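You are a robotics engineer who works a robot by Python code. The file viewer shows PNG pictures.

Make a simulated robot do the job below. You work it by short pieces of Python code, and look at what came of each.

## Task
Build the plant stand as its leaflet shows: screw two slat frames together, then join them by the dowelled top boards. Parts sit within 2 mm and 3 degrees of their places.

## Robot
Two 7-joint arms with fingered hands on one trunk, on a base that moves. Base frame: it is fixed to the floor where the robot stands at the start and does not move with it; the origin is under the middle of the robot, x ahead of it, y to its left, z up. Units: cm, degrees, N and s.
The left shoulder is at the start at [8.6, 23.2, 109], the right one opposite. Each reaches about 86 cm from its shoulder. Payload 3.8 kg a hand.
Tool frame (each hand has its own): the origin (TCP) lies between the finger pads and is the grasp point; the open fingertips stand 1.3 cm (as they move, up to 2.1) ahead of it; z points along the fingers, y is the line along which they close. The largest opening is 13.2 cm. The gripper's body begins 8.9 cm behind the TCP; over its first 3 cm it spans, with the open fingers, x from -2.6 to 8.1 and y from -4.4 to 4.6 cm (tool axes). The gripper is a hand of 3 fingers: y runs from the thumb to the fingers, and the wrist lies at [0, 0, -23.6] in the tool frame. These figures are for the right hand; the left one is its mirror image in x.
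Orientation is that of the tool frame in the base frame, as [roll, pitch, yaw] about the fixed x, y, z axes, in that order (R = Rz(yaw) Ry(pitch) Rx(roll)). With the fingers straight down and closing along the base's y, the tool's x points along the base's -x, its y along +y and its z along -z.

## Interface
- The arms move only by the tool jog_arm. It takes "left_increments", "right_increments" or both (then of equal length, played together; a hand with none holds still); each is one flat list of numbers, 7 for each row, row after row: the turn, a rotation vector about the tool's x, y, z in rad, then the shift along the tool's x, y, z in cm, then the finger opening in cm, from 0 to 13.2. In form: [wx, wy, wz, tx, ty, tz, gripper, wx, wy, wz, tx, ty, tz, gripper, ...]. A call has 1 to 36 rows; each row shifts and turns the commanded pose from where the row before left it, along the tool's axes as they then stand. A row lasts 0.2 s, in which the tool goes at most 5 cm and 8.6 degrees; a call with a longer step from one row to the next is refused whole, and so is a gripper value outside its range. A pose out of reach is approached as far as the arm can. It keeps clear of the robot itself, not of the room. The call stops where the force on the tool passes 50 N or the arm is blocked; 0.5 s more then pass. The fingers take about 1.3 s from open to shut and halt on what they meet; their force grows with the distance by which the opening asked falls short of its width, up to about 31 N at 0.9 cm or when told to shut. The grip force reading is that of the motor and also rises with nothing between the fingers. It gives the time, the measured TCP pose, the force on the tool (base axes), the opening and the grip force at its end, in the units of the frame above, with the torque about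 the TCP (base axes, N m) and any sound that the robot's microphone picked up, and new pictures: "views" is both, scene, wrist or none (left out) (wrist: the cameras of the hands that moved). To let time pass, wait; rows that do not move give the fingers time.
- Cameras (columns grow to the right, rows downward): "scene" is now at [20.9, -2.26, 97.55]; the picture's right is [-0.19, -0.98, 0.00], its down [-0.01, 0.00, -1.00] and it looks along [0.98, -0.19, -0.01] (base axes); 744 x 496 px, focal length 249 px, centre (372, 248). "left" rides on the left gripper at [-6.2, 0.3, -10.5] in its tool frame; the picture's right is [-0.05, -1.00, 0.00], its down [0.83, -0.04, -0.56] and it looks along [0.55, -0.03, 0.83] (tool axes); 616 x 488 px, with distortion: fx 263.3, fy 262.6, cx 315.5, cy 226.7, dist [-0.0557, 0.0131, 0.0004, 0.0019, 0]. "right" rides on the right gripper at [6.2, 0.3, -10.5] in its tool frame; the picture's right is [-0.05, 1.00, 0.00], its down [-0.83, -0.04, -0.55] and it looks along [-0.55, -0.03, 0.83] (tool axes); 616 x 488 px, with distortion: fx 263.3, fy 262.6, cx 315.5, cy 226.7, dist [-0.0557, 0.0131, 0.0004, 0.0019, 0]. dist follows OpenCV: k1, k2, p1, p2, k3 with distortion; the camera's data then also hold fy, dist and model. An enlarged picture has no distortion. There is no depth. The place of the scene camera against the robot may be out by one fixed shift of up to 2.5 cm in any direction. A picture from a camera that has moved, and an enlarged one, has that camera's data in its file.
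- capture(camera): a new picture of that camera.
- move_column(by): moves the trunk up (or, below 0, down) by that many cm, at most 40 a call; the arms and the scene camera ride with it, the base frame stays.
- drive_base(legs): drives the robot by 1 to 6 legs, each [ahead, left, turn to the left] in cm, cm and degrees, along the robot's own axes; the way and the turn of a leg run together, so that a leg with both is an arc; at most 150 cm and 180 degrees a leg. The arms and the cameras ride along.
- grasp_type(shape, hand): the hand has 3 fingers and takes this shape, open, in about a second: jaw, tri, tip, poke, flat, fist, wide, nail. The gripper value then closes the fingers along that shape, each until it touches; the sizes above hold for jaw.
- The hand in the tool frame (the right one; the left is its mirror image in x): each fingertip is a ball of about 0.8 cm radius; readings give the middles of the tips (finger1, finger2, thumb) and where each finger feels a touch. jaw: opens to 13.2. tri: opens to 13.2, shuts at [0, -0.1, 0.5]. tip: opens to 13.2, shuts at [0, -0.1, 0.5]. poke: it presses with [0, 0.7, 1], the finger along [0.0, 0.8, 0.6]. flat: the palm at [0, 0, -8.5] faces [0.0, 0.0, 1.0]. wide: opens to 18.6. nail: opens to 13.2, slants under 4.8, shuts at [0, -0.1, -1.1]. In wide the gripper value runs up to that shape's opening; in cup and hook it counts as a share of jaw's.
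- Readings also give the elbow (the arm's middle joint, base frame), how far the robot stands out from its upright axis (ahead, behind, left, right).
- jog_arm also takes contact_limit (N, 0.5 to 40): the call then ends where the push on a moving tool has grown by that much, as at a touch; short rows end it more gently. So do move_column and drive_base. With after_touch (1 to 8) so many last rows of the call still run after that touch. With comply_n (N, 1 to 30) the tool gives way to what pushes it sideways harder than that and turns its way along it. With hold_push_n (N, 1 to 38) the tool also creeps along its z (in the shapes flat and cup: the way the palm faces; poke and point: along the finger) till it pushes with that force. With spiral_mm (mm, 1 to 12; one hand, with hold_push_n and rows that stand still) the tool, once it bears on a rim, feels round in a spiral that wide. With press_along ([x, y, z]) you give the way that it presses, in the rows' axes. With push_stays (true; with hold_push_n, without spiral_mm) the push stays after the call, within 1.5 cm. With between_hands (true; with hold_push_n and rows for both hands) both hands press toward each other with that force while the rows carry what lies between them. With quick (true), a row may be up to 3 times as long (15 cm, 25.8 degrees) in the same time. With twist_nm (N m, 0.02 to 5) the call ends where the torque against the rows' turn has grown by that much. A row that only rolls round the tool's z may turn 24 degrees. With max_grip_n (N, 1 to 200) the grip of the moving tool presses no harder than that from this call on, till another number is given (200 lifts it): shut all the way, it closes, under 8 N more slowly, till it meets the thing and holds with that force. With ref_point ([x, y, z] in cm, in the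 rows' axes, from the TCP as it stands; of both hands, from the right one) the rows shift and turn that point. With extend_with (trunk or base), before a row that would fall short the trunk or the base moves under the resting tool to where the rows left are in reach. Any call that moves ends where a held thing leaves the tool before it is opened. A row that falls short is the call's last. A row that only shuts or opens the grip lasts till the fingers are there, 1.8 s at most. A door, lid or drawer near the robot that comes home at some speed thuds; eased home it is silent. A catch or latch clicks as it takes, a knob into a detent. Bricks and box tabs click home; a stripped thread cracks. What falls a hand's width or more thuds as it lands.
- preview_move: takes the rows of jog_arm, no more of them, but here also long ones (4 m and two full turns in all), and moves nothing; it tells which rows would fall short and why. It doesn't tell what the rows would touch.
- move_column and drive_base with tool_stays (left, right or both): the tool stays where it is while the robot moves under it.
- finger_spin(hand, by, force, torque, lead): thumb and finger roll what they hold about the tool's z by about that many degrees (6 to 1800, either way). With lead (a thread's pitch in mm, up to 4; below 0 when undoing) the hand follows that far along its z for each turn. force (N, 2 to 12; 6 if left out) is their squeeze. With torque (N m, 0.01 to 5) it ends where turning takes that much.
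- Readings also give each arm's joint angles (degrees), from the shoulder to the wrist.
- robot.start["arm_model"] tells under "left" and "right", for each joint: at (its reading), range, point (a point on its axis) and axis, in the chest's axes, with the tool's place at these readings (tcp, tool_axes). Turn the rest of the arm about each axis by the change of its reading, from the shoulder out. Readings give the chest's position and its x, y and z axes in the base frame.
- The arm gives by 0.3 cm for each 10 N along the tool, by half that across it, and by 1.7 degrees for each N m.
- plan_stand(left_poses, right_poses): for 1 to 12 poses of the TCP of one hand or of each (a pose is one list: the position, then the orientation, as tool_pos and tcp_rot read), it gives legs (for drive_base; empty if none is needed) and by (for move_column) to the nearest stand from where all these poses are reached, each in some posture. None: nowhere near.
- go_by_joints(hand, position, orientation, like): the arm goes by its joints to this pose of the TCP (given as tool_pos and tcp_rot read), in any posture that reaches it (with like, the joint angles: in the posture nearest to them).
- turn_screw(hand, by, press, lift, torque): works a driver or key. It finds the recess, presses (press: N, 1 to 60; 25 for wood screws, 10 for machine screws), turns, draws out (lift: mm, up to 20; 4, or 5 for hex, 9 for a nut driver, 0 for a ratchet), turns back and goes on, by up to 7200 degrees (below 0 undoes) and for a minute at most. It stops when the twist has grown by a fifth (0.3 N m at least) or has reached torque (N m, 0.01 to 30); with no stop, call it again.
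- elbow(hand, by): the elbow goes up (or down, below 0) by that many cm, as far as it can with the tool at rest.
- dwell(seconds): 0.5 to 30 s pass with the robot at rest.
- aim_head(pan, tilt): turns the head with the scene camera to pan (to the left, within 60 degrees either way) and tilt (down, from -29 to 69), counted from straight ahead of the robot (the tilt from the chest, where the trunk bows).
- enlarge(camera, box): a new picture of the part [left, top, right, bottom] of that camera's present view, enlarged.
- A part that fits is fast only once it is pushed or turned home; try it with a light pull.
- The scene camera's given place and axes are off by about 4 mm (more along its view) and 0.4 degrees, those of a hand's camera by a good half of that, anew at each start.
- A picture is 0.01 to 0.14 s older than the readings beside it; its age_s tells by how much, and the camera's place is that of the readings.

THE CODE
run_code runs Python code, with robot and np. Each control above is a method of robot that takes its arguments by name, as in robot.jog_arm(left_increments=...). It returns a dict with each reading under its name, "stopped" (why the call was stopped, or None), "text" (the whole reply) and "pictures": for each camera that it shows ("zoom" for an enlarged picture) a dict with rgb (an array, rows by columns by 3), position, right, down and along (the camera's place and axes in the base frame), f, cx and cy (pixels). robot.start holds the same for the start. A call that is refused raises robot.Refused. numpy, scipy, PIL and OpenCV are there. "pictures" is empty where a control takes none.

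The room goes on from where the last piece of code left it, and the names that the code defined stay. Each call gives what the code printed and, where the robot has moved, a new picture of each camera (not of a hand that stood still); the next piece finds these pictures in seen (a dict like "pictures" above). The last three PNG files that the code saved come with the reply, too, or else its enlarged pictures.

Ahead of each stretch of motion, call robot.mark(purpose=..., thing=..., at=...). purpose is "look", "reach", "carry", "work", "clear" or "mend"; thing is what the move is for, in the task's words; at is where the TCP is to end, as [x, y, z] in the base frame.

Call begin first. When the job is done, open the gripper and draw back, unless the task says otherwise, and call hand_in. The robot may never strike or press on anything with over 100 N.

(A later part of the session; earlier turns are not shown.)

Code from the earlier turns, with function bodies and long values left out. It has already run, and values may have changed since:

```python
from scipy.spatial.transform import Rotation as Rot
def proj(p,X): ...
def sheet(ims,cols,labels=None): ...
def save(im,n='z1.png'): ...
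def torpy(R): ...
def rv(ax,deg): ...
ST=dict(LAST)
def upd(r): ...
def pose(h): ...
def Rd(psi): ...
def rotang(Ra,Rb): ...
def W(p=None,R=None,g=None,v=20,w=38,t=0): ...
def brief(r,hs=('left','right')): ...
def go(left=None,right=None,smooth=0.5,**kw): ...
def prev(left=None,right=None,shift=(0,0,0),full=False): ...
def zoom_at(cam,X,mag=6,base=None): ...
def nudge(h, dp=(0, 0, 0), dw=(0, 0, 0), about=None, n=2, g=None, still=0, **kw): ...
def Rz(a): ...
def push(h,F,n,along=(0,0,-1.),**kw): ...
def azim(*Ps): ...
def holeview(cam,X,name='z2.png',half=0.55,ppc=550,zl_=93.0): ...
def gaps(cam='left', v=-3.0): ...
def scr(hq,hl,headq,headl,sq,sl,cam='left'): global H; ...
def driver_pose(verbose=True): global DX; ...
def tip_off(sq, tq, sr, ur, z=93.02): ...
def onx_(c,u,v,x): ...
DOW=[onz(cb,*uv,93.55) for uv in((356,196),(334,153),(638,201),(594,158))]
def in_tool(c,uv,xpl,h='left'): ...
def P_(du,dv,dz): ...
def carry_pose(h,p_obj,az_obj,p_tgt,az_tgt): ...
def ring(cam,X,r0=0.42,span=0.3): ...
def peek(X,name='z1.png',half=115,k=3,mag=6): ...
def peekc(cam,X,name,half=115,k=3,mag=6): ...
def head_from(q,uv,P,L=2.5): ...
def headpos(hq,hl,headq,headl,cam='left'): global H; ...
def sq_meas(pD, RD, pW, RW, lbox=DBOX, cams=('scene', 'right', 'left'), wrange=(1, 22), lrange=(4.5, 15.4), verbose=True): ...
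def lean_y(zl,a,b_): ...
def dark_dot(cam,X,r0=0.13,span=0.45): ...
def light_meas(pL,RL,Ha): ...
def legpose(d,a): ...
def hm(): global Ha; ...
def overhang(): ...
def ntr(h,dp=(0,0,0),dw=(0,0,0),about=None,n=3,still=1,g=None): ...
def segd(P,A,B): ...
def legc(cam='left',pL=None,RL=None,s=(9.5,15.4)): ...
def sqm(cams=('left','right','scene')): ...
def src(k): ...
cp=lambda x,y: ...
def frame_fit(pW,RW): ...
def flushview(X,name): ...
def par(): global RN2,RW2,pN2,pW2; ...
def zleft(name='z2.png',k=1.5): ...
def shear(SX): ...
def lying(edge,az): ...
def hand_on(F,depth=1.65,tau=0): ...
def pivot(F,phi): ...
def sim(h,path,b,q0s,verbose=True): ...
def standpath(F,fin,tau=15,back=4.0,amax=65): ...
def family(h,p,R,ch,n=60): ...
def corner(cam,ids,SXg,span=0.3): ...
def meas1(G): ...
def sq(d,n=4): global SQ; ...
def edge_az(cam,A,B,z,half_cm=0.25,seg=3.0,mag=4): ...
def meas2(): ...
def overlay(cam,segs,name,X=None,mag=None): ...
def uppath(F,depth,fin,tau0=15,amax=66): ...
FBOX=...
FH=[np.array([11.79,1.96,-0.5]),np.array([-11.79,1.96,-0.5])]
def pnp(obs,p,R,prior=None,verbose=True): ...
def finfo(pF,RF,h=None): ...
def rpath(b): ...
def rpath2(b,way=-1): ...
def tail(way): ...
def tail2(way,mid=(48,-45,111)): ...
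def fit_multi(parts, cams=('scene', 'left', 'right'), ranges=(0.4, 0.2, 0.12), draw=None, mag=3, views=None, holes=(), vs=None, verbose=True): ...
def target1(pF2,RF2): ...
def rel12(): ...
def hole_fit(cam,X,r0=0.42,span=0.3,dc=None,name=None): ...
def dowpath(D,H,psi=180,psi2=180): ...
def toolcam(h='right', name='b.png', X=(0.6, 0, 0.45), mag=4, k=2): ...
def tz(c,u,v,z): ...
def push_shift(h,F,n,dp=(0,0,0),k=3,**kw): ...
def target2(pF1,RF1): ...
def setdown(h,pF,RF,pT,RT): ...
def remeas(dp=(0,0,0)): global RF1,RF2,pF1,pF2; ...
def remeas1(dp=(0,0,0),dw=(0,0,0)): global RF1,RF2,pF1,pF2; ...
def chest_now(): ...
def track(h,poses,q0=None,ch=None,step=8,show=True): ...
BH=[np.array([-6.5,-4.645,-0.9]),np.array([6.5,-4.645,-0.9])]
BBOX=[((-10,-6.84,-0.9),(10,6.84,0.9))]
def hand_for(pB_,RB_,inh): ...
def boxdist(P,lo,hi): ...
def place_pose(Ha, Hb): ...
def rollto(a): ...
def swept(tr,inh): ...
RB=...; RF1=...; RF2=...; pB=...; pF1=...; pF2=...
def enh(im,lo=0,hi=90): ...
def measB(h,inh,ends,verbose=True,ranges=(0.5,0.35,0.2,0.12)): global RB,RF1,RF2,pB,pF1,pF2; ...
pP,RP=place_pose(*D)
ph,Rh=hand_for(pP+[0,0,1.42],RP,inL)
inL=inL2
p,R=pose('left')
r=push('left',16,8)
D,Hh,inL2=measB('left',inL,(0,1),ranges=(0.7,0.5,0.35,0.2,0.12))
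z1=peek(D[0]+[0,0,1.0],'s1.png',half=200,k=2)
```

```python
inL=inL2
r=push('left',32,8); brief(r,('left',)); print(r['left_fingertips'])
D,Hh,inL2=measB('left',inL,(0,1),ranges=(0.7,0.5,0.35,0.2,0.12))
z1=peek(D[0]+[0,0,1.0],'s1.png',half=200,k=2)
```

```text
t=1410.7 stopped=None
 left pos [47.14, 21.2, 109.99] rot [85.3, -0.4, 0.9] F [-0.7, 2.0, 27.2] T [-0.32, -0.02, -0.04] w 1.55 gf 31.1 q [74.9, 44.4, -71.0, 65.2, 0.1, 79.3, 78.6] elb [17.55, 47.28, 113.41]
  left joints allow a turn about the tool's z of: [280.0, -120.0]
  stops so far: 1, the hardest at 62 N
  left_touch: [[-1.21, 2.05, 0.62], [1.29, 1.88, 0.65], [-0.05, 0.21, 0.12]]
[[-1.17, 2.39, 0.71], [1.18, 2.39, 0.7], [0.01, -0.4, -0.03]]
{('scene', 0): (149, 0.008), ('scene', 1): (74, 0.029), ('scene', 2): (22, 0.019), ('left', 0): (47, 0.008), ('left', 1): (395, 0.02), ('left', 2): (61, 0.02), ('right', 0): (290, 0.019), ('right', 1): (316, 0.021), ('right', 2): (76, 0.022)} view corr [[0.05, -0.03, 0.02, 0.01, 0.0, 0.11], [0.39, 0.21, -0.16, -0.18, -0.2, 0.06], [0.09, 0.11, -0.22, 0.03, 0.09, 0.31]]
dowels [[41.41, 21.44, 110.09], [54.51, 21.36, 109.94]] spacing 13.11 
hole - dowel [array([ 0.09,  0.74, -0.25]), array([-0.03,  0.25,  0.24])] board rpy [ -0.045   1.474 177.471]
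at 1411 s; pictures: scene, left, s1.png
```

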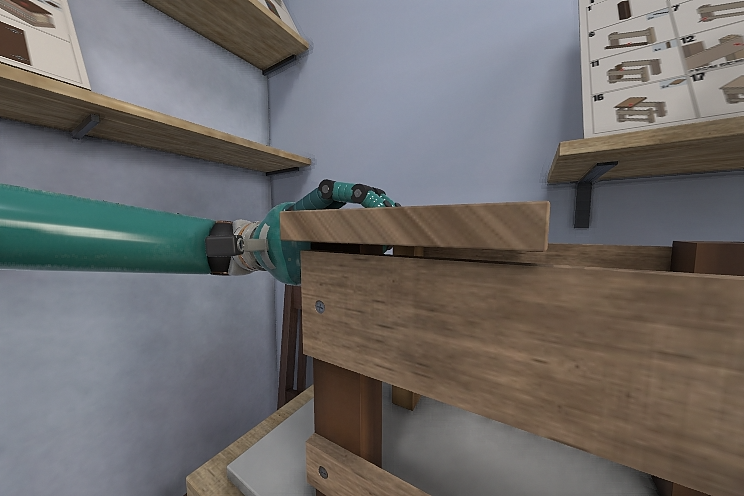

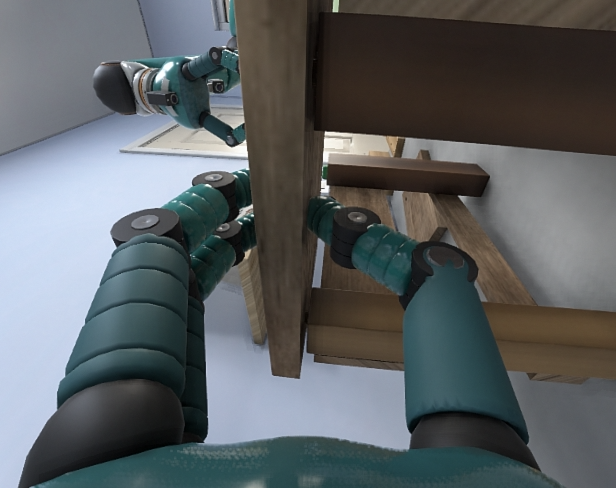

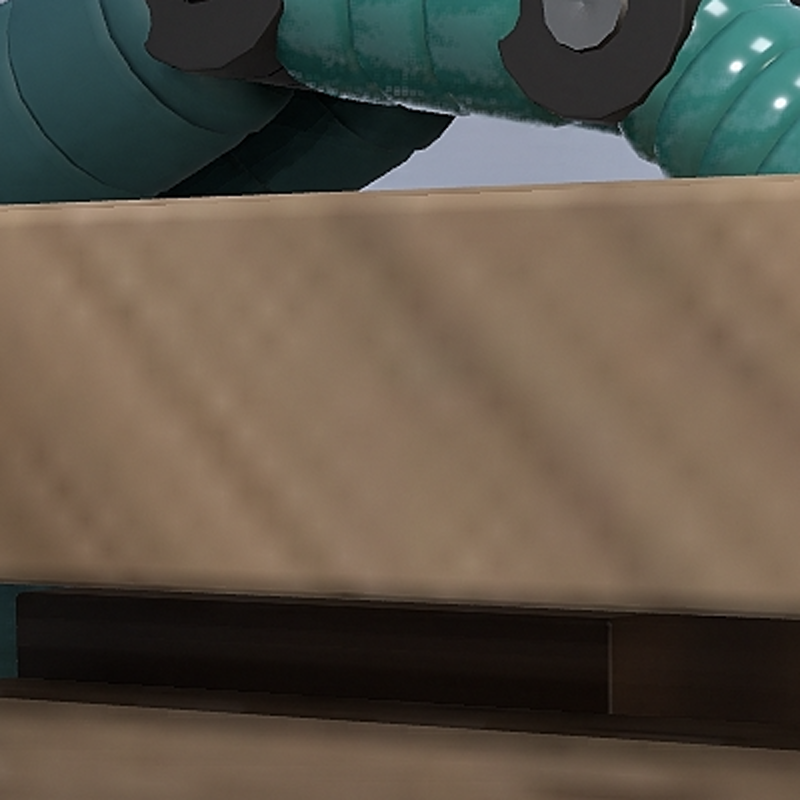

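```python
p,R=pose('left')
d=R.T@np.array([0,0,1.15])/4
r=upd(robot.jog_arm(left_increments=[0,0,0,*d,0]*4+[0,0,0,0,0,0,0]*2)); brief(r,('left',)); print(r['left_fingertips'],r['left_mean force'])
pP,RP=place_pose(*D); p,R=pose('left')
D,Hh,inL2=measB('left',(R.T@(pP+[0,0,0.22]-p),R.T@RP),(0,1),ranges=(0.35,0.2,0.12))
z1=peek(D[0]+[0,0,1.0],'s1.png',half=200,k=2)
```

```text
t=1411.9 stopped=None
 left pos [47.16, 21.19, 110.38] rot [86.3, 0.1, 0.9] F [0.2, 2.3, 7.5] T [-0.16, -0.01, -0.02] w 1.43 gf 31.0 q [75.5, 45.2, -71.0, 66.3, -0.4, 78.6, 79.5] elb [17.56, 47.71, 113.86]
  left joints allow a turn about the tool's z of: [280.0, -110.0]
  stops so far: 1, the hardest at 62 N
  left_touch: [[-1.06, 1.69, 0.62], [1.21, 1.7, 0.63], [-0.02, -0.13, 0.17]]
[[-1.18, 2.24, 0.72], [1.15, 2.14, 0.69], [0.06, -0.62, 0.11]] [0.42, 0.98, 7.68]
{('scene', 0): (170, 0.009), ('scene', 1): (81, 0.03), ('scene', 2): (39, 0.012), ('left', 0): (50, 0.008), ('left', 1): (401, 0.023), ('left', 2): (95, 0.022), ('right', 0): (289, 0.025), ('right', 1): (314, 0.02), ('right', 2): (105, 0.023)} view corr [[0.04, -0.01, 0.03, 0.02, 0.03, 0.04], [0.25, 0.07, -0.14, -0.27, -0.06, -0.11], [0.09, 0.07, -0.16, -0.05, 0.18, 0.16]]
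dowels [[41.4, 21.45, 110.07], [54.52, 21.34, 109.99]] spacing 13.12 
hole - dowel [array([0.08, 0.11, 0.15]), array([-0.04,  0.09,  0.28])] board rpy [  0.224   0.228 179.428]
at 1412 s; pictures: scene, s1.png
```

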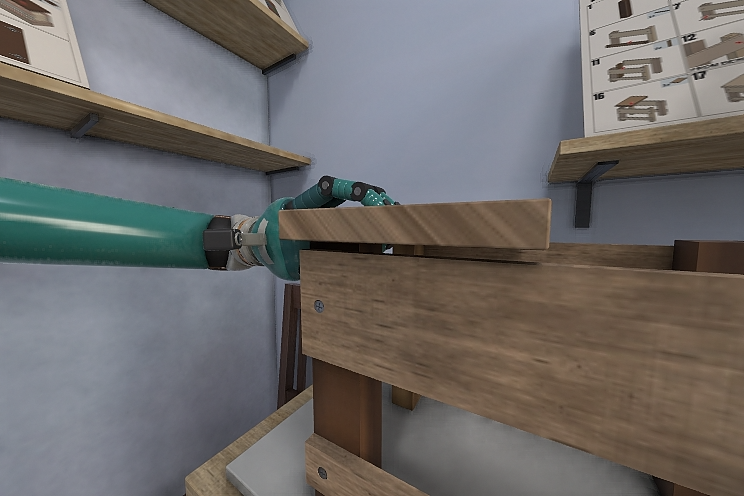

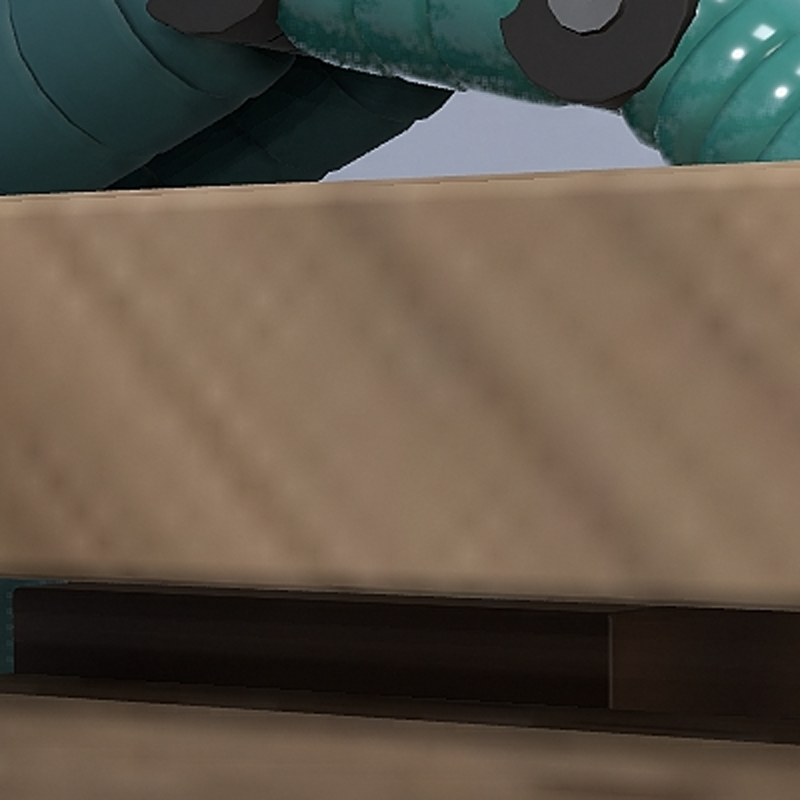

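```python
p,R=pose('left'); Pn=np.array([D[0][0],D[0][1]-0.5,114.2]); Pf=np.array([D[1][0],D[1][1]-0.5,114.2])
robot.mark(purpose='work',thing='first top board',at=(Pn-[0,0,1]).round(1).tolist())
wL=[W(None,None,4.5,t=0.5),W(p+[0,0,0.55],None,4.5,t=0.6)]
wR=[W((44,10,118),Rd(220),1.3,v=20,w=38),W(Pn+[0,-0.5,2],Rd(183),1.3,v=18,w=38),W(Pn,Rd(180),1.3,v=6)]
track('right',[(str(i),w['p'],w['R']) for i,w in enumerate(wR+[W(Pf,Rd(180))])])
r=prev(right=wR+[W(Pf,Rd(180)),W(Pf-[0,0,2],Rd(180))])
if 'every row' in r['text']:
    r=go(left=wL,right=wR,smooth=0.4); print(r['right_fingertips'],r['left_fingertips'])
```

```text
0          [ 115.   51.  -70.   97.  116. -101.  -31.] err 0.00 margin 14 elbow [ 46. -19. 135.] wrist [ 44.  10. 142.]
1          [120.  34. -77.  81. 117. -95.   6.] err 0.00 margin 15 elbow [ 44.  -9. 136.] wrist [ 41.  20. 140.]
2          [119.  33. -79.  82. 116. -93.  10.] err 0.00 margin 22 elbow [ 44.  -9. 135.] wrist [ 41.  21. 138.]
3          [116.  29. -82.  53. 111. -98. -15.] err 0.01 margin 17 elbow [ 44.  -7. 132.] wrist [ 55.  21. 138.]
every row is in reach
right fingertips at the last pose, as now bent (base frame): [[53.2, 23.2, 111.3], [55.6, 23.2, 111.3], [54.5, 18.5, 111.4]]
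t=1417.3 stopped=None
 left pos [47.12, 21.29, 110.12] rot [86.9, 0.2, 1.0] F [1.2, 0.0, -0.4] T [-0.01, -0.03, -0.01] w 4.58 gf 0.2 q [75.8, 45.5, -71.2, 66.7, -0.9, 78.3, 80.0] elb [17.22, 47.92, 114.03]
 right pos [41.38, 20.92, 114.07] rot [180.0, -0.4, 180.0] F [0.6, -0.1, -0.2] T [0.02, 0.03, 0.01] w 1.21 gf 0.1 q [118.8, 32.9, -78.2, 82.2, 115.6, -93.3, 9.9] elb [44.09, -8.67, 134.71]
  left joints allow a turn about the tool's z of: [280.0, -110.0]
  right joints allow a turn about the tool's z of: [190.0, -180.0]
  stops so far: 1, the hardest at 62 N
  left err [-0.04  0.1  -0.81] 0.62 deg
  right err [-0.019 -0.027 -0.13 ] 0.40 deg
[[1.23, 1.47, 0.46], [-1.21, 1.42, 0.56], [0.03, -1.55, 0.42]] [[-1.13, 3.09, 0.47], [1.25, 3.05, 0.52], [0.01, -3.13, 0.4]]
at 1417 s; pictures: scene, right, left
```

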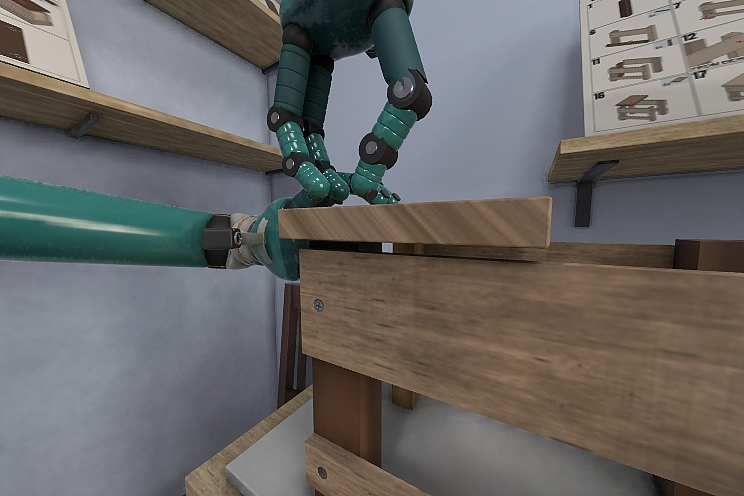

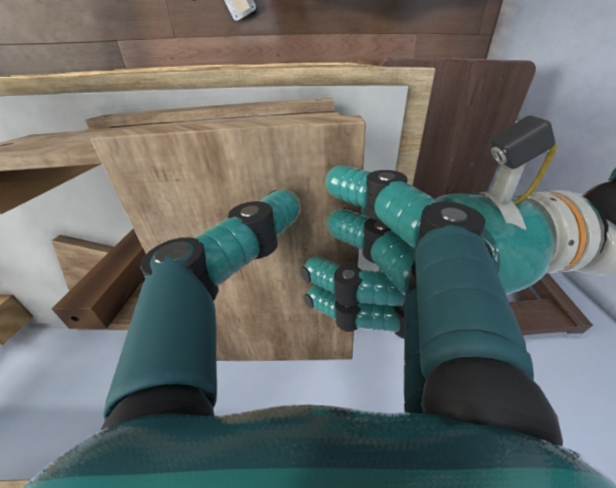

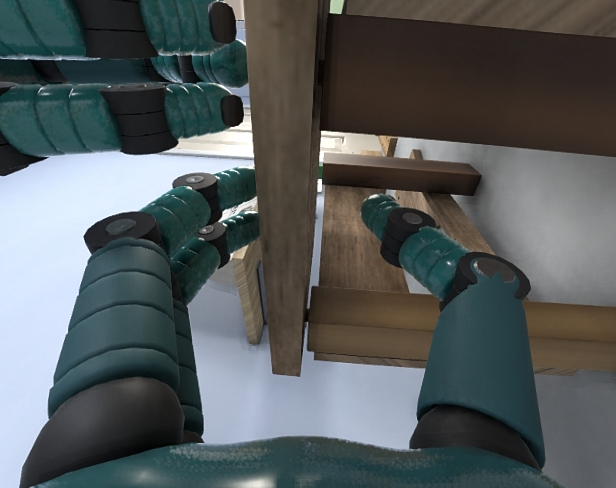

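```python
def gaps(name='g.png'):
    ims=[peekc('left' if True else '',Dd+[0,0,0.1],None,half=150,k=1,mag=m)['rgb'] for Dd,m in zip(D,(3,6))]
    save(sheet([enh(i,0,150) for i in ims],2),name)
r=push('right',12,5); brief(r,('right',))
r=push('right',30,6); brief(r,('right',)); print(r['right_fingertips'])
gaps()
```

```text
t=1418.8 stopped=None
 right pos [41.55, 20.93, 113.38] rot [179.8, -0.4, 179.8] F [0.9, -0.2, 13.7] T [-0.09, -0.07, -0.01] w 1.40 gf 0.1 q [118.1, 33.0, -78.3, 82.9, 114.8, -92.6, 10.3] elb [44.34, -8.84, 134.29]
  right joints allow a turn about the tool's z of: [190.0, -180.0]
  stops so far: 1, the hardest at 62 N
  right_touch: [[0.75, 1.32, 1.5], [-1.42, 1.31, 1.44], [-0.25, -1.7, 1.4]]
t=1420.5 stopped=None
 right pos [41.31, 21.09, 113.36] rot [179.7, 0.0, 179.8] F [-2.6, -2.0, 31.2] T [-0.25, -0.21, -0.05] w 1.28 gf 0.0 q [117.8, 32.8, -78.2, 83.2, 114.4, -92.3, 10.8] elb [44.21, -8.47, 133.94]
  right joints allow a turn about the tool's z of: [190.0, -180.0]
  stops so far: 1, the hardest at 62 N
  right_touch: [[0.74, 1.28, 1.43], [-1.57, 1.19, 1.38], [-0.51, -1.74, 1.4]]
[[1.23, 1.47, 0.46], [-1.21, 1.42, 0.56], [0.03, -1.55, 0.42]]
at 1421 s; pictures: scene, right, g.png
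```

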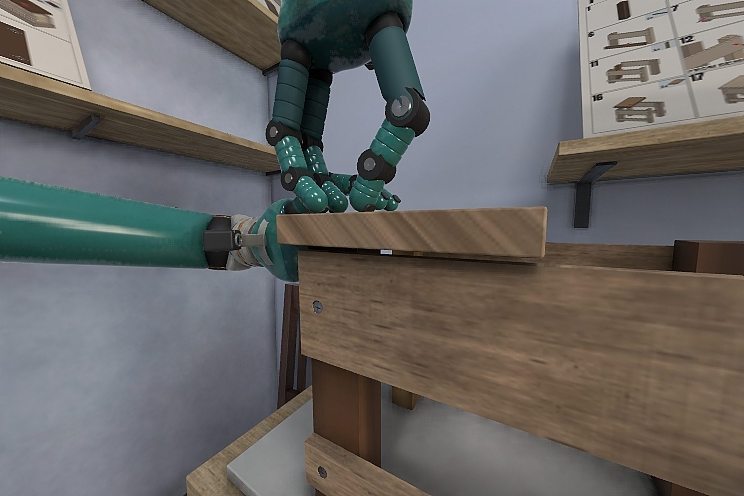

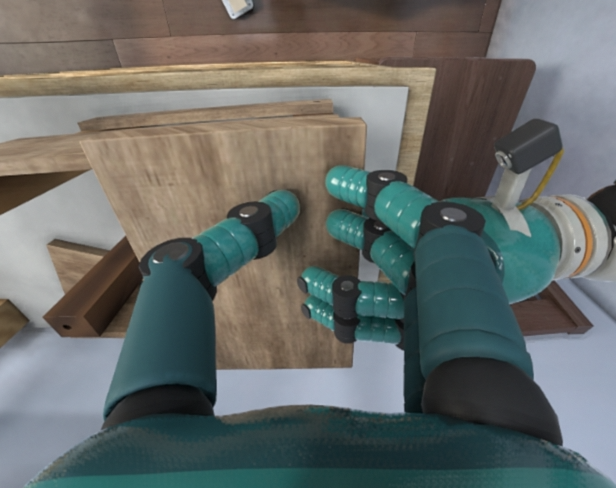

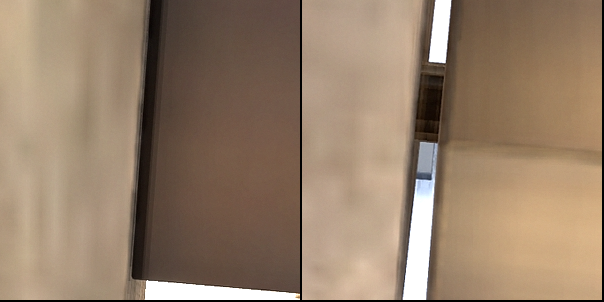

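```python
za=zoom_at('left',D[0]+[0,1.5,0.05],mag=3); save(enh(za['rgb'],0,140),'a.png')
z1=peek(D[0]+[0,0,0.5],'s1.png',half=200,k=2); save(enh(z1['rgb'],0,130),'s1.png')
```

```text
at 1421 s; pictures: a.png, s1.png
```

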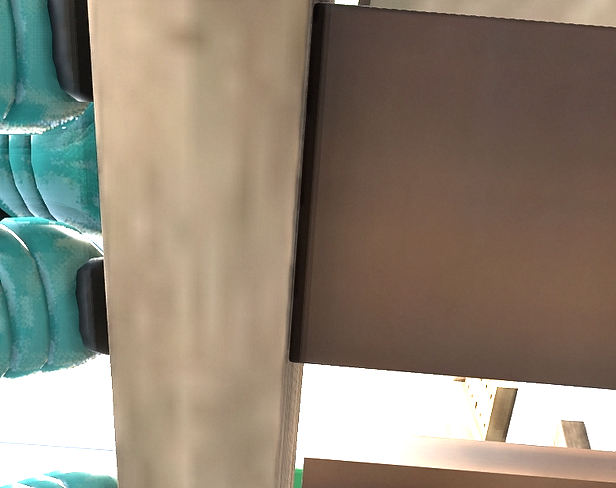

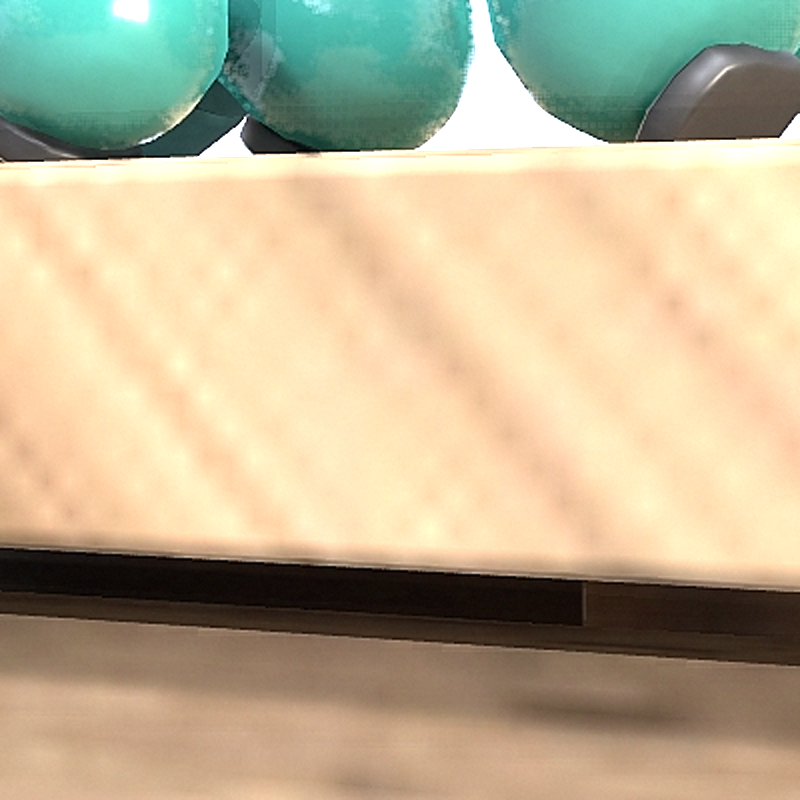

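```python
p,R=pose('right'); Pf=np.array([D[1][0]+0.1,D[1][1]-0.1,114.2]); cz=np.array([0,0,1.0])
robot.mark(purpose='work',thing='first top board',at=(Pf-[0,0,1]).round(1).tolist())
wR=[W(p+[0,0,1.2]+cz,Rd(180),1.3,v=6),W(np.array([43.5,15.5,115.2])+cz,Rd(180),1.3,v=18),W(np.array([52.5,15.5,115.2])+cz,Rd(180),1.3,v=20),W(Pf+[0,-0.6,0.8]+cz,Rd(180),1.3,v=16),W(Pf+cz,Rd(180),1.3,v=5)]
r=go(right=wR,smooth=0.35); print(pose('right')[0]-Pf)
```

```text
t=1423.2 stopped=None
 right pos [54.86, 21.34, 113.58] rot [-179.6, -0.3, -179.7] F [-0.1, 1.1, -0.3] T [0.01, -0.02, 0.02] w 1.28 gf 0.0 q [114.3, 27.3, -79.2, 51.6, 108.3, -99.6, -16.1] elb [44.0, -5.8, 131.54]
  right joints allow a turn about the tool's z of: [190.0, -150.0]
  stops so far: 1, the hardest at 62 N
  right err [ 0.242  0.104 -1.62 ] 0.58 deg
[ 0.242  0.104 -0.62 ]
at 1423 s; pictures: scene, right
```

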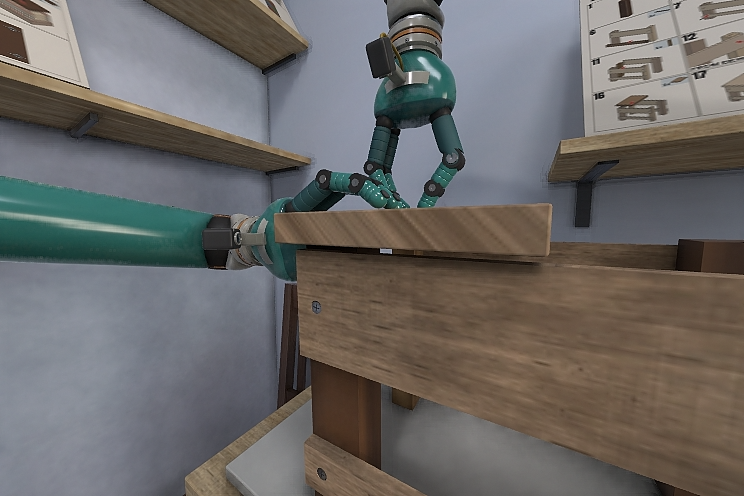

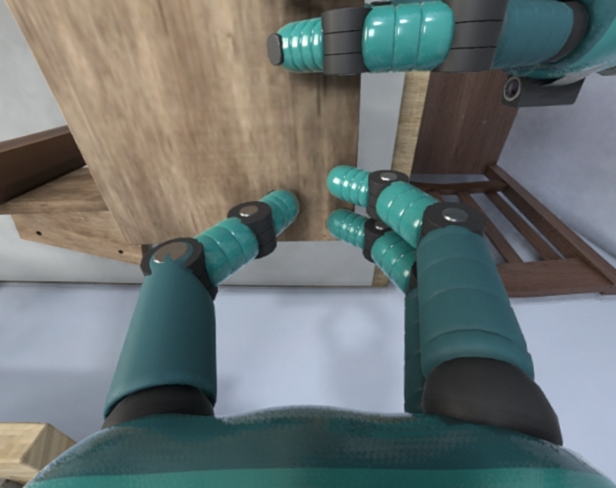

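```python
p,R=pose('right')
r=go(right=[W(p+[-0.4,0,0.3],R,1.3,v=3),W(p+[-0.7,0,0.2],R,1.3,v=3)],smooth=0.2)
r=push('right',12,4); brief(r,('right',))
r=push('right',31,7); brief(r,('right',)); print(r['right_fingertips'])
gaps()
```

```text
t=1424.2 stopped=None
 right pos [54.04, 21.23, 113.81] rot [-179.7, -0.3, -179.8] F [-0.7, 0.7, 0.3] T [-0.01, 0.02, -0.02] w 1.28 gf 0.1 q [114.4, 28.0, -78.8, 53.8, 108.5, -99.5, -14.4] elb [44.48, -6.45, 131.81]
  right joints allow a turn about the tool's z of: [190.0, -160.0]
  stops so far: 1, the hardest at 62 N
  right err [-0.12 -0.11  0.03] 0.14 deg
t=1425.4 stopped=None
 right pos [54.09, 21.23, 113.41] rot [-179.9, 0.0, -179.8] F [0.3, -1.0, 13.0] T [-0.08, -0.1, 0.02] w 1.39 gf 0.1 q [114.0, 28.0, -78.7, 54.2, 108.0, -99.1, -14.2] elb [44.7, -6.26, 131.47]
  right joints allow a turn about the tool's z of: [190.0, -160.0]
  stops so far: 1, the hardest at 62 N
  right_touch: [[0.81, 1.25, 1.47], [-1.47, 1.32, 1.37], [-0.54, -1.82, 1.34]]
t=1427.3 stopped=None
 right pos [54.37, 21.24, 113.32] rot [179.7, 0.1, -179.9] F [5.6, -0.4, 30.9] T [-0.2, 0.03, 0.01] w 1.28 gf 0.1 q [113.6, 28.3, -78.4, 54.8, 107.5, -98.6, -13.9] elb [44.71, -6.69, 131.25]
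  right joints allow a turn about the tool's z of: [190.0, -160.0]
  stops so far: 1, the hardest at 62 N
  right_touch: [[1.25, 1.43, 1.43], [-1.11, 1.25, 1.37], [0.14, -1.75, 1.39]]
[[1.16, 1.55, 0.49], [-1.17, 1.55, 0.45], [-0.06, -1.43, 0.39]]
at 1427 s; pictures: scene, right, g.png
```

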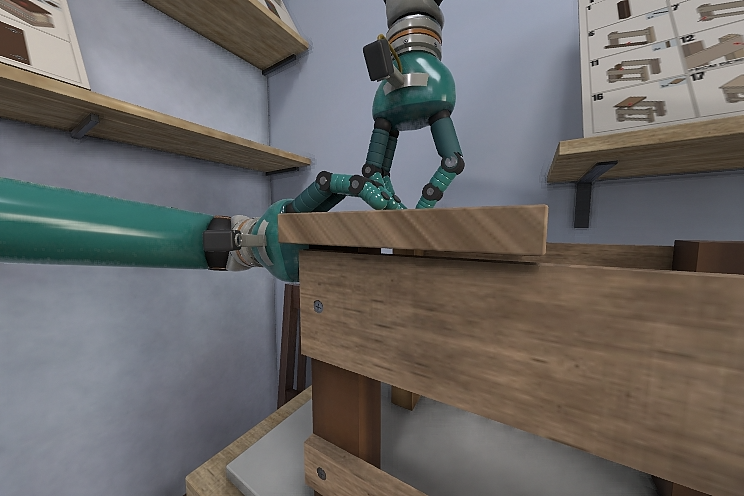

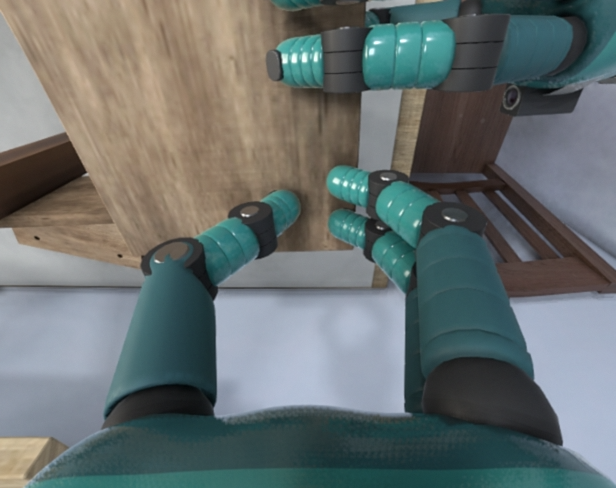

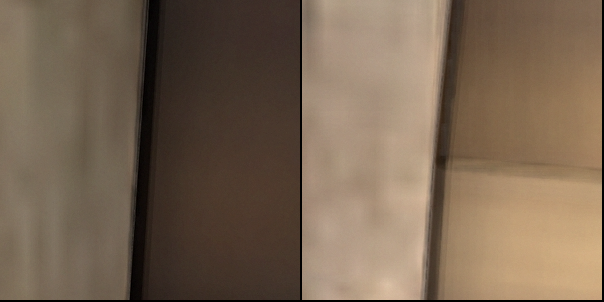

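```python
p,R=pose('right'); cz=np.array([0,0,1.5])
robot.mark(purpose='clear',thing='first top board',at=[48,-2,118])
wR=[W(p+[0,0,1.2]+cz,R,1.3,v=5),W(np.array([52,12,117])+cz,rv([1,0,0],5)@Rd(200),2,v=18),W(np.array([48,-3,118])+cz,rv([1,0,0],12)@Rd(230),3,v=20,w=38)]
r=go(right=wR,smooth=0.4)
pP,RP=place_pose(*D); pl,Rl=pose('left')
D,Hh,inL2=measB('left',(Rl.T@(pP-pl),Rl.T@RP),(0,1),ranges=(0.4,0.3,0.2,0.12)); rel12()
gaps()
```

```text
t=1430.2 stopped=None
 right pos [47.69, -2.97, 118.36] rot [172.3, 8.6, -130.2] F [-0.6, 0.6, 0.2] T [0.01, -0.01, 0.0] w 2.98 gf 0.1 q [101.4, 80.4, -58.4, 112.8, 119.3, -95.8, -53.9] elb [43.44, -35.78, 131.58]
  right joints allow a turn about the tool's z of: [230.0, -120.0]
  stops so far: 1, the hardest at 62 N
  right err [-0.31  0.03 -1.14] 0.70 deg
{('scene', 0): (159, 0.008), ('scene', 1): (75, 0.018), ('scene', 2): (48, 0.009), ('left', 0): (41, 0.004), ('left', 1): (338, 0.018), ('left', 2): (70, 0.015), ('right', 0): (403, 0.013), ('right', 1): (323, 0.016), ('right', 2): (110, 0.011)} view corr [[0.02, -0.03, 0.06, 0.04, 0.1, 0.08], [0.29, 0.13, -0.16, -0.19, -0.2, -0.02], [0.05, -0.0, -0.14, 0.04, 0.04, -0.02]]
dowels [[41.36, 21.43, 110.1], [54.48, 21.31, 109.97]] spacing 13.12 
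hole - dowel [array([ 0.04,  0.02, -0.05]), array([-0.08, -0.02,  0.07])] board rpy [  0.06   -0.072 179.306]
F1 [ 39.394   9.643 109.563] [179.983  -0.178  89.969] F2 [ 56.315   9.499 109.504] [179.877  -0.205 -90.603]
 hole err [array([-0.1 ,  0.02,  0.1 ]), array([0.14, 0.02, 0.02])]  foot err [array([-0.09,  0.08,  0.1 ]), array([0.14, 0.08, 0.02])]
at 1430 s; pictures: scene, right, left, g.png
```

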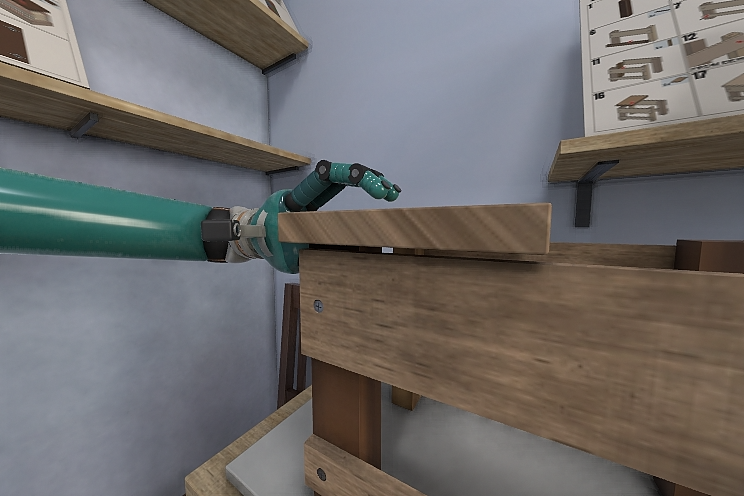

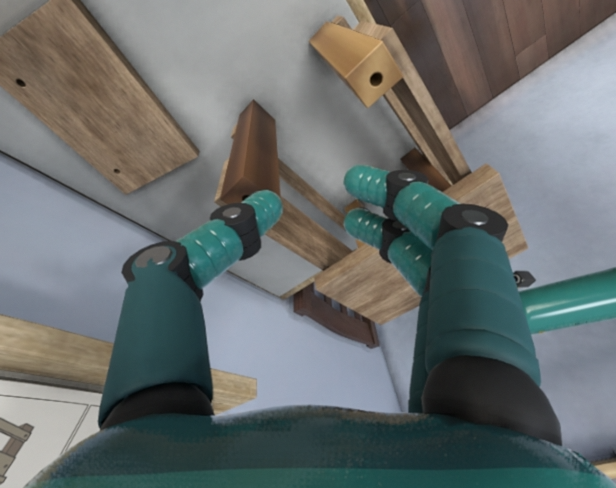

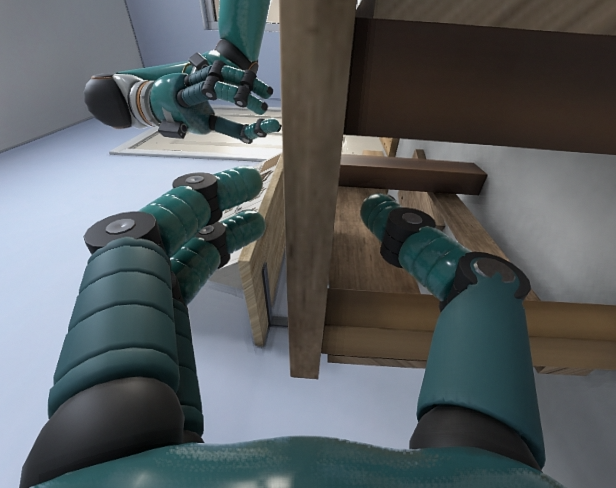

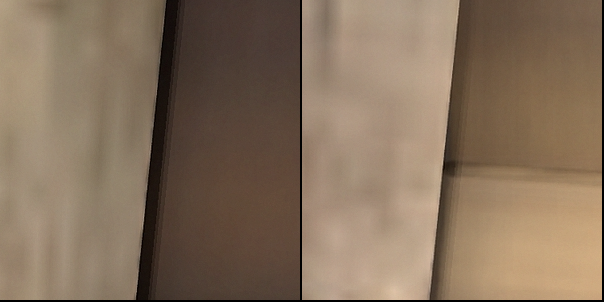

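```python
p,R=pose('left'); print(p)
robot.mark(purpose='work',thing='first top board',at=(p+[0,0,1.4]).round(1).tolist())
r=push('left',5.2,9,along=(0,0,1.)); brief(r,('left',)); print(r['left_mean force'])
gaps()
```

```text
[ 47.1   21.18 110.89]
t=1432.5 stopped=None
 left pos [46.91, 21.17, 112.77] rot [87.6, -0.7, 0.9] F [0.2, -0.9, -7.0] T [0.01, 0.02, 0.01] w 4.86 gf 0.1 q [77.7, 47.7, -70.3, 69.7, -0.7, 76.8, 81.8] elb [17.1, 48.37, 115.23]
  left joints allow a turn about the tool's z of: [290.0, -120.0]
  stops so far: 1, the hardest at 62 N
  left_touch: [-, -, [0.05, -2.8, 0.49]]
[-0.05, -0.01, -2.16]
at 1432 s; pictures: scene, left, g.png
```

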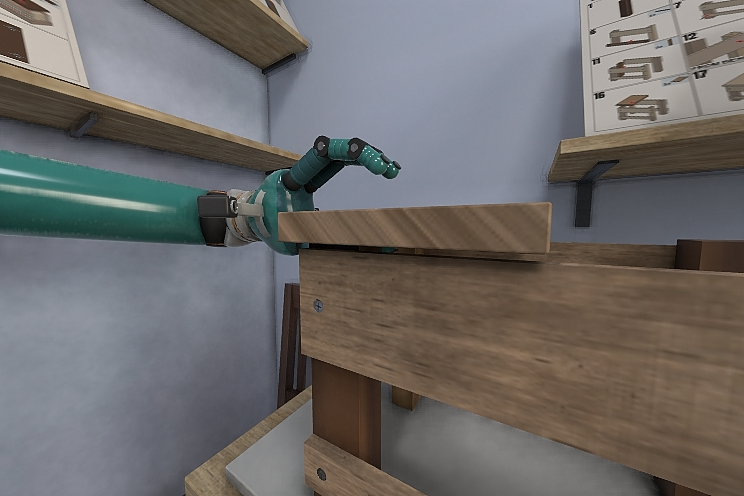

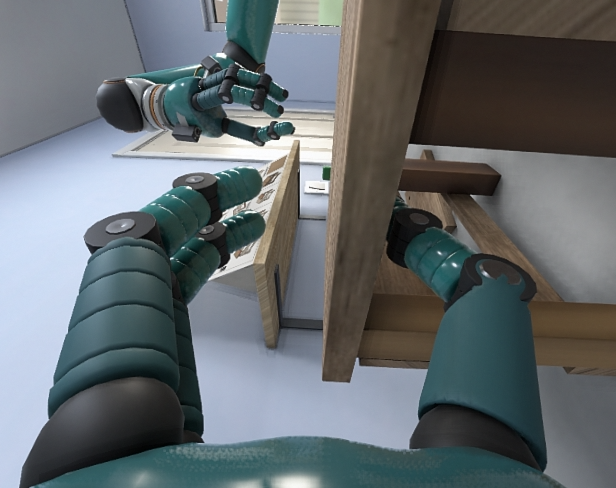

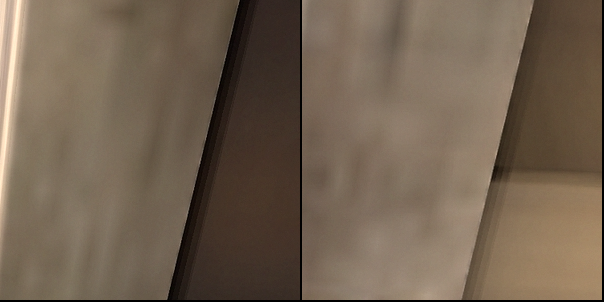

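```python
p,R=pose('left'); Rv=rv([1,0,0],-40)@Rd(0)
robot.mark(purpose='clear',thing='first top board',at=[44,29,118])
wL=[W(p+[0,0,-1.9],R,4.5,v=6),W(np.array([46.9,28.5,111]),R,4.5,v=14),W((45.5,30,115.5),rv([1,0,0],-70)@Rd(0),4.5,v=14),W((44,29,118),Rv,4.5,v=12)]
track('left',[(str(i),w['p'],w['R']) for i,w in enumerate(wL)])
r=prev(left=wL)
if 'every row' in r['text']: r=go(left=wL,smooth=0.4)
gapsok=True
ch=chest_now(); b0=np.array(ST['robot x, y, heading'])
def chest_moved(bx,by,yaw):
    b0=np.array(ST['robot x, y, heading']); cp,cR=chest_now(); Q=rv([0,0,1],yaw-b0[2]); return (Q@(cp-[b0[0],b0[1],0])+[bx,by,0],Q@cR)
def leg_to(bx,by,yaw):
    b0=np.array(ST['robot x, y, heading']); d=(rv([0,0,1],-b0[2])@np.array([bx-b0[0],by-b0[1],0]))[:2]; th=np.radians(yaw-b0[2])
    A=np.eye(2) if abs(th)<1e-6 else np.array([[np.sin(th),-(1-np.cos(th))],[1-np.cos(th),np.sin(th)]])/th
    return [*np.linalg.solve(A,d).round(2).tolist(),round(yaw-b0[2],2)]
chN=chest_moved(8.5,-15.5,5); print(leg_to(8.5,-15.5,5),DOW)
Hn=pF1+RF1@FH[1]; Hf=pF2+RF2@FH[0]; print(Hn,Hf)
track('right',[('a',np.array([52,-50,112.]),Rd(180)),('pre',np.array([65,-60,100.]),Rd(180)),('dow',np.array([65,-60,93.6]),Rd(180)),('up',np.array([54,-48,108.]),Rd(170)),('b',np.array([52,-15,116.]),Rd(110)),('far',Hf+[0,0,5],Rd(90)),('press',Hf+[0,0,-8.5],Rd(90)),('out',Hf+[0,0,4],Rd(90)),('a',np.array([52,-50,112.]),Rd(180)),('dow',np.array([62,-60,93.6]),Rd(180)),('b',np.array([45,-15,116.]),Rd(250)),('near',Hn+[0,0,5],Rd(270)),('press',Hn+[0,0,-8.5],Rd(270))],ch=chN)
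track('left',[('stay',)+pose('left')],ch=chN)
```

```text
0          [ 76.  47. -71.  69.  -1.  77.  80.] err 0.00 margin 38 elbow [ 17.  48. 115.] wrist [ 47.  45. 110.]
1          [ 77.  47. -71.  54.  -1.  91.  80.] err 0.01 margin 24 elbow [ 17.  48. 115.] wrist [ 47.  52. 110.]
2          [ 91.  56. -76.  62. -13.  89.  90.] err 0.00 margin 25 elbow [ 16.  50. 123.] wrist [ 46.  52. 124.]
3          [109.  59. -84.  73. -32.  87. 104.] err 0.00 margin 27 elbow [ 15.  48. 132.] wrist [ 44.  44. 136.]
every row is in reach
left fingertips at the last pose, as now bent (base frame): [[42.9, 26.3, 119.7], [45.3, 26.3, 119.7], [44.0, 31.4, 115.5]]
t=1436.2 stopped=None
 left pos [44.02, 28.95, 118.08] rot [139.6, -0.2, 0.2] F [-0.5, -1.1, -0.5] T [-0.01, -0.02, -0.04] w 4.56 gf 0.0 q [107.9, 58.9, -82.6, 72.9, -32.4, 87.1, 104.2] elb [14.78, 47.96, 131.4]
  left joints allow a turn about the tool's z of: [290.0, -100.0]
  stops so far: 1, the hardest at 62 N
  left err [ 0.02 -0.05  0.08] 0.49 deg
[-1.38, -16.27, np.float64(-19.9)] [array([ 61.799, -50.959,  93.55 ]), array([ 64.863, -51.096,  93.55 ]), array([ 61.506, -59.938,  93.55 ]), array([ 64.508, -60.128,  93.55 ])]
[ 41.348  -2.15  110.027] [ 54.232  -2.267 110.051]
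a          [  93.   91.  -67.  101.  108. -100.  -51.] err 0.00 margin 15 elbow [ 28. -66. 129.] wrist [ 52. -50. 136.]
pre        [ 83.  73. -74.  60.  98. -90. -81.] err 0.01 margin 16 elbow [ 35. -62. 123.] wrist [ 65. -60. 124.]
dow        [ 77.  71. -75.  60.  98. -82. -81.] err 0.00 margin 28 elbow [ 35. -62. 121.] wrist [ 65. -60. 117.]
up         [ 90.  86. -69. 101. 105. -95. -39.] err 0.00 margin 20 elbow [ 30. -65. 128.] wrist [ 54. -48. 132.]
b          [115.  42. -74.  85. 113. -99.  55.] err 0.00 margin 16 elbow [ 42. -43. 134.] wrist [ 52. -15. 140.]
far        [120.  17. -78.  52. 112. -98.  67.] err 0.01 margin 17 elbow [ 40. -28. 133.] wrist [ 54.  -2. 139.]
press      [109.  17. -84.  64. 106. -85.  73.] err 0.00 margin 19 elbow [ 43. -30. 127.] wrist [ 54.  -2. 125.]
out        [120.  17. -78.  54. 112. -97.  68.] err 0.00 margin 18 elbow [ 41. -28. 133.] wrist [ 54.  -2. 138.]
a          [  92.   91.  -66.  101.  108. -101.  -51.] err 0.00 margin 14 elbow [ 28. -66. 129.] wrist [ 52. -50. 136.]
dow        [ 75.  78. -75.  71.  98. -81. -76.] err 0.00 margin 17 elbow [ 33. -64. 122.] wrist [ 62. -60. 117.]
b          [ 110.   43.  -63.  100.  112. -102.  -70.] err 0.00 margin 13 elbow [ 42. -44. 132.] wrist [ 45. -15. 140.]
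near       [ 116.   21.  -64.   85.  109. -101.  -84.] err 0.00 margin 13 elbow [ 42. -31. 132.] wrist [ 41.  -2. 139.]
press      [104.  19. -73.  93.  98. -89. -80.] err 0.00 margin 16 elbow [ 44. -32. 125.] wrist [ 41.  -2. 125.]
stay       [100.  98. -85.  75. -33. 101.  92.] err 0.00 margin 14 elbow [ 15.  38. 130.] wrist [ 44.  44. 136.]
at 1436 s; pictures: scene, left
```

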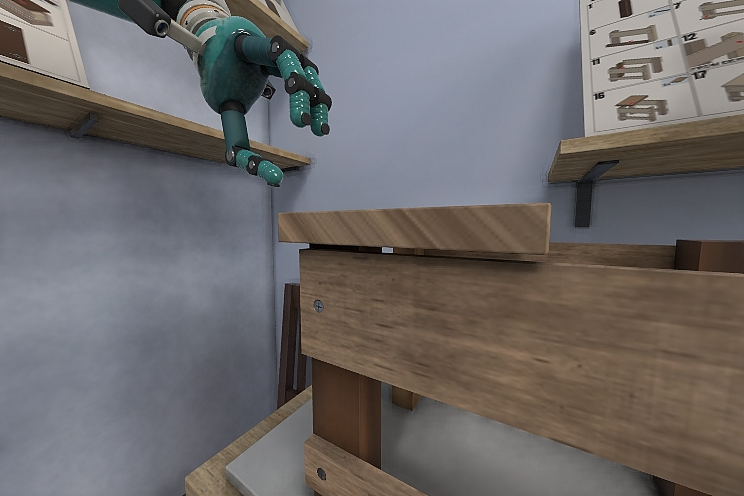

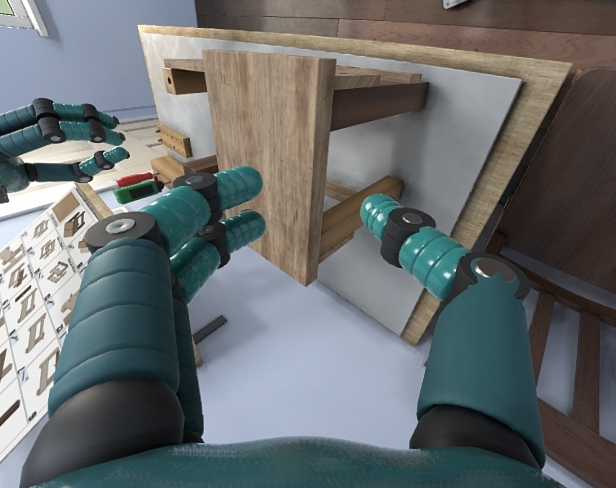

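```python
robot.mark(purpose='reach',thing='third dowel',at=[64.5,-60,93.6])
lg=[float(a) for a in leg_to(8.5,-15.5,5)]
r=upd(robot.drive_base(legs=[lg],tool_stays='left')); brief(r); print(r['robot x, y, heading'])
```

```text
t=1440.3 stopped=None
 left pos [43.73, 29.33, 118.07] rot [139.4, -0.4, 0.1] F [0.3, -0.4, 0.0] T [0.01, 0.01, -0.02] w 4.56 gf 0.1 q [98.5, 97.6, -83.4, 74.0, -33.6, 101.5, 91.2] elb [14.94, 38.65, 130.12]
 right pos [46.89, -33.0, 118.18] rot [172.2, 8.4, -150.1] F [-0.1, 0.5, 0.4] T [-0.02, -0.02, 0.0] w 2.98 gf 0.1 q [101.3, 80.4, -58.5, 112.8, 119.2, -95.7, -53.8] elb [31.86, -62.03, 131.28]
  stops so far: 1, the hardest at 62 N
[8.12, -15.27, 4.7]
at 1440 s; pictures: scene, right, left
```

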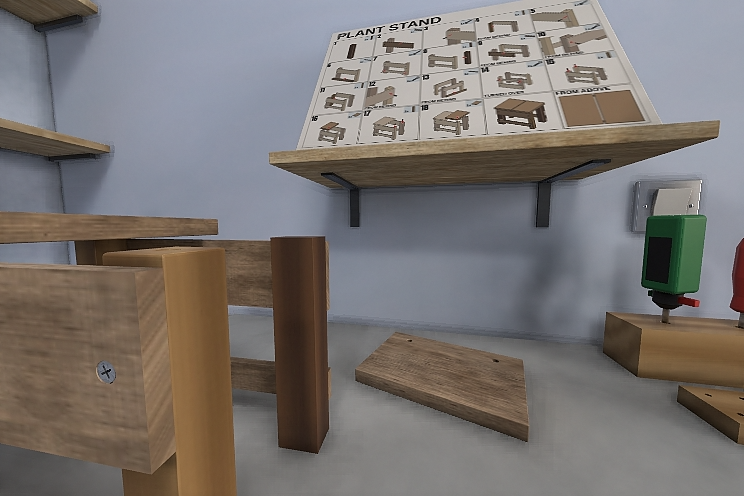

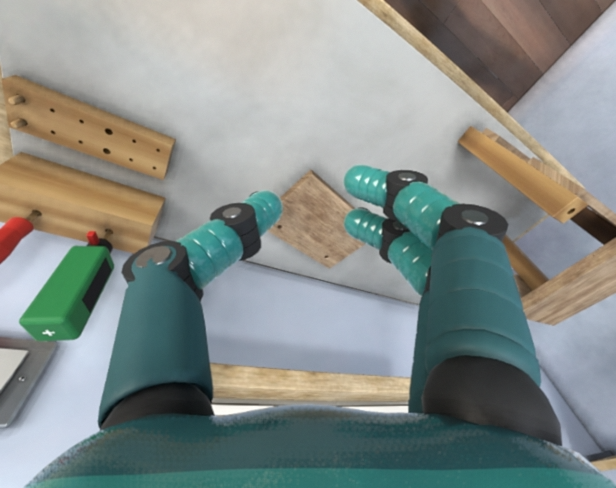

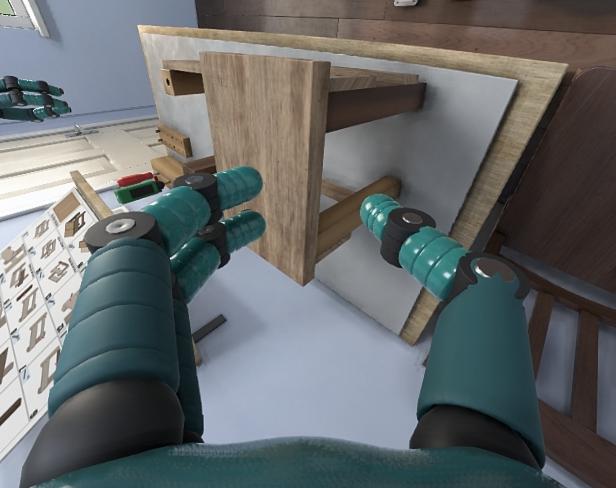

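```python
pB1,RB1=pB.copy(),RB.copy()
def measA(ranges=(0.5,0.3,0.2,0.12),pr=(.2,.2,.1,.3,.2,.3),cams=('scene','left','right')):
    global pF1,RF1,pF2,RF2,pB1,RB1
    (pF1,RF1),(pF2,RF2),(pB1,RB1)=fit_multi([[FBOX,pF1,RF1,pr],[FBOX,pF2,RF2,pr],[BBOX,pB1,RB1,pr]],ranges=ranges,cams=cams)
    Hn=pF1+RF1@FH[1]; Hf=pF2+RF2@FH[0]; print('right holes',Hn,Hf,'spacing %.2f'%np.linalg.norm(Hn-Hf),'left spacing %.2f'%np.linalg.norm(pF1+RF1@FH[0]-pF2-RF2@FH[1]),torpy(RF1),torpy(RF2),torpy(RB1))
    return Hn,Hf
Hn,Hf=measA()
a=robot.enlarge(camera='scene',box=[295,50,485,160])['pictures']['zoom']; save(a['rgb'],'a.png')
b=robot.enlarge(camera='scene',box=[470,40,660,150])['pictures']['zoom']; save(b['rgb'],'b.png')
```

```text
{('scene', 0): (135, 0.012), ('scene', 1): (330, 0.017), ('scene', 2): (61, 0.018), ('left', 0): (221, 0.021), ('left', 1): (164, 0.024), ('left', 2): (185, 0.018), ('right', 0): (232, 0.023), ('right', 1): (33, 0.009), ('right', 2): (79, 0.018)} view corr [[0.06, 0.01, -0.01, 0.02, -0.03, 0.11], [0.41, 0.12, -0.08, -0.04, -0.15, -0.09], [-0.14, -0.02, -0.19, 0.12, 0.03, 0.05]]
right holes [ 41.391  -2.117 110.052] [ 54.22  -2.28 110.04] spacing 12.83 left spacing 13.10 [-179.906   -0.123   89.981] [179.928  -0.068 -90.684] [  0.068  -0.012 179.35 ]
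at 1440 s; pictures: a.png, b.png
```

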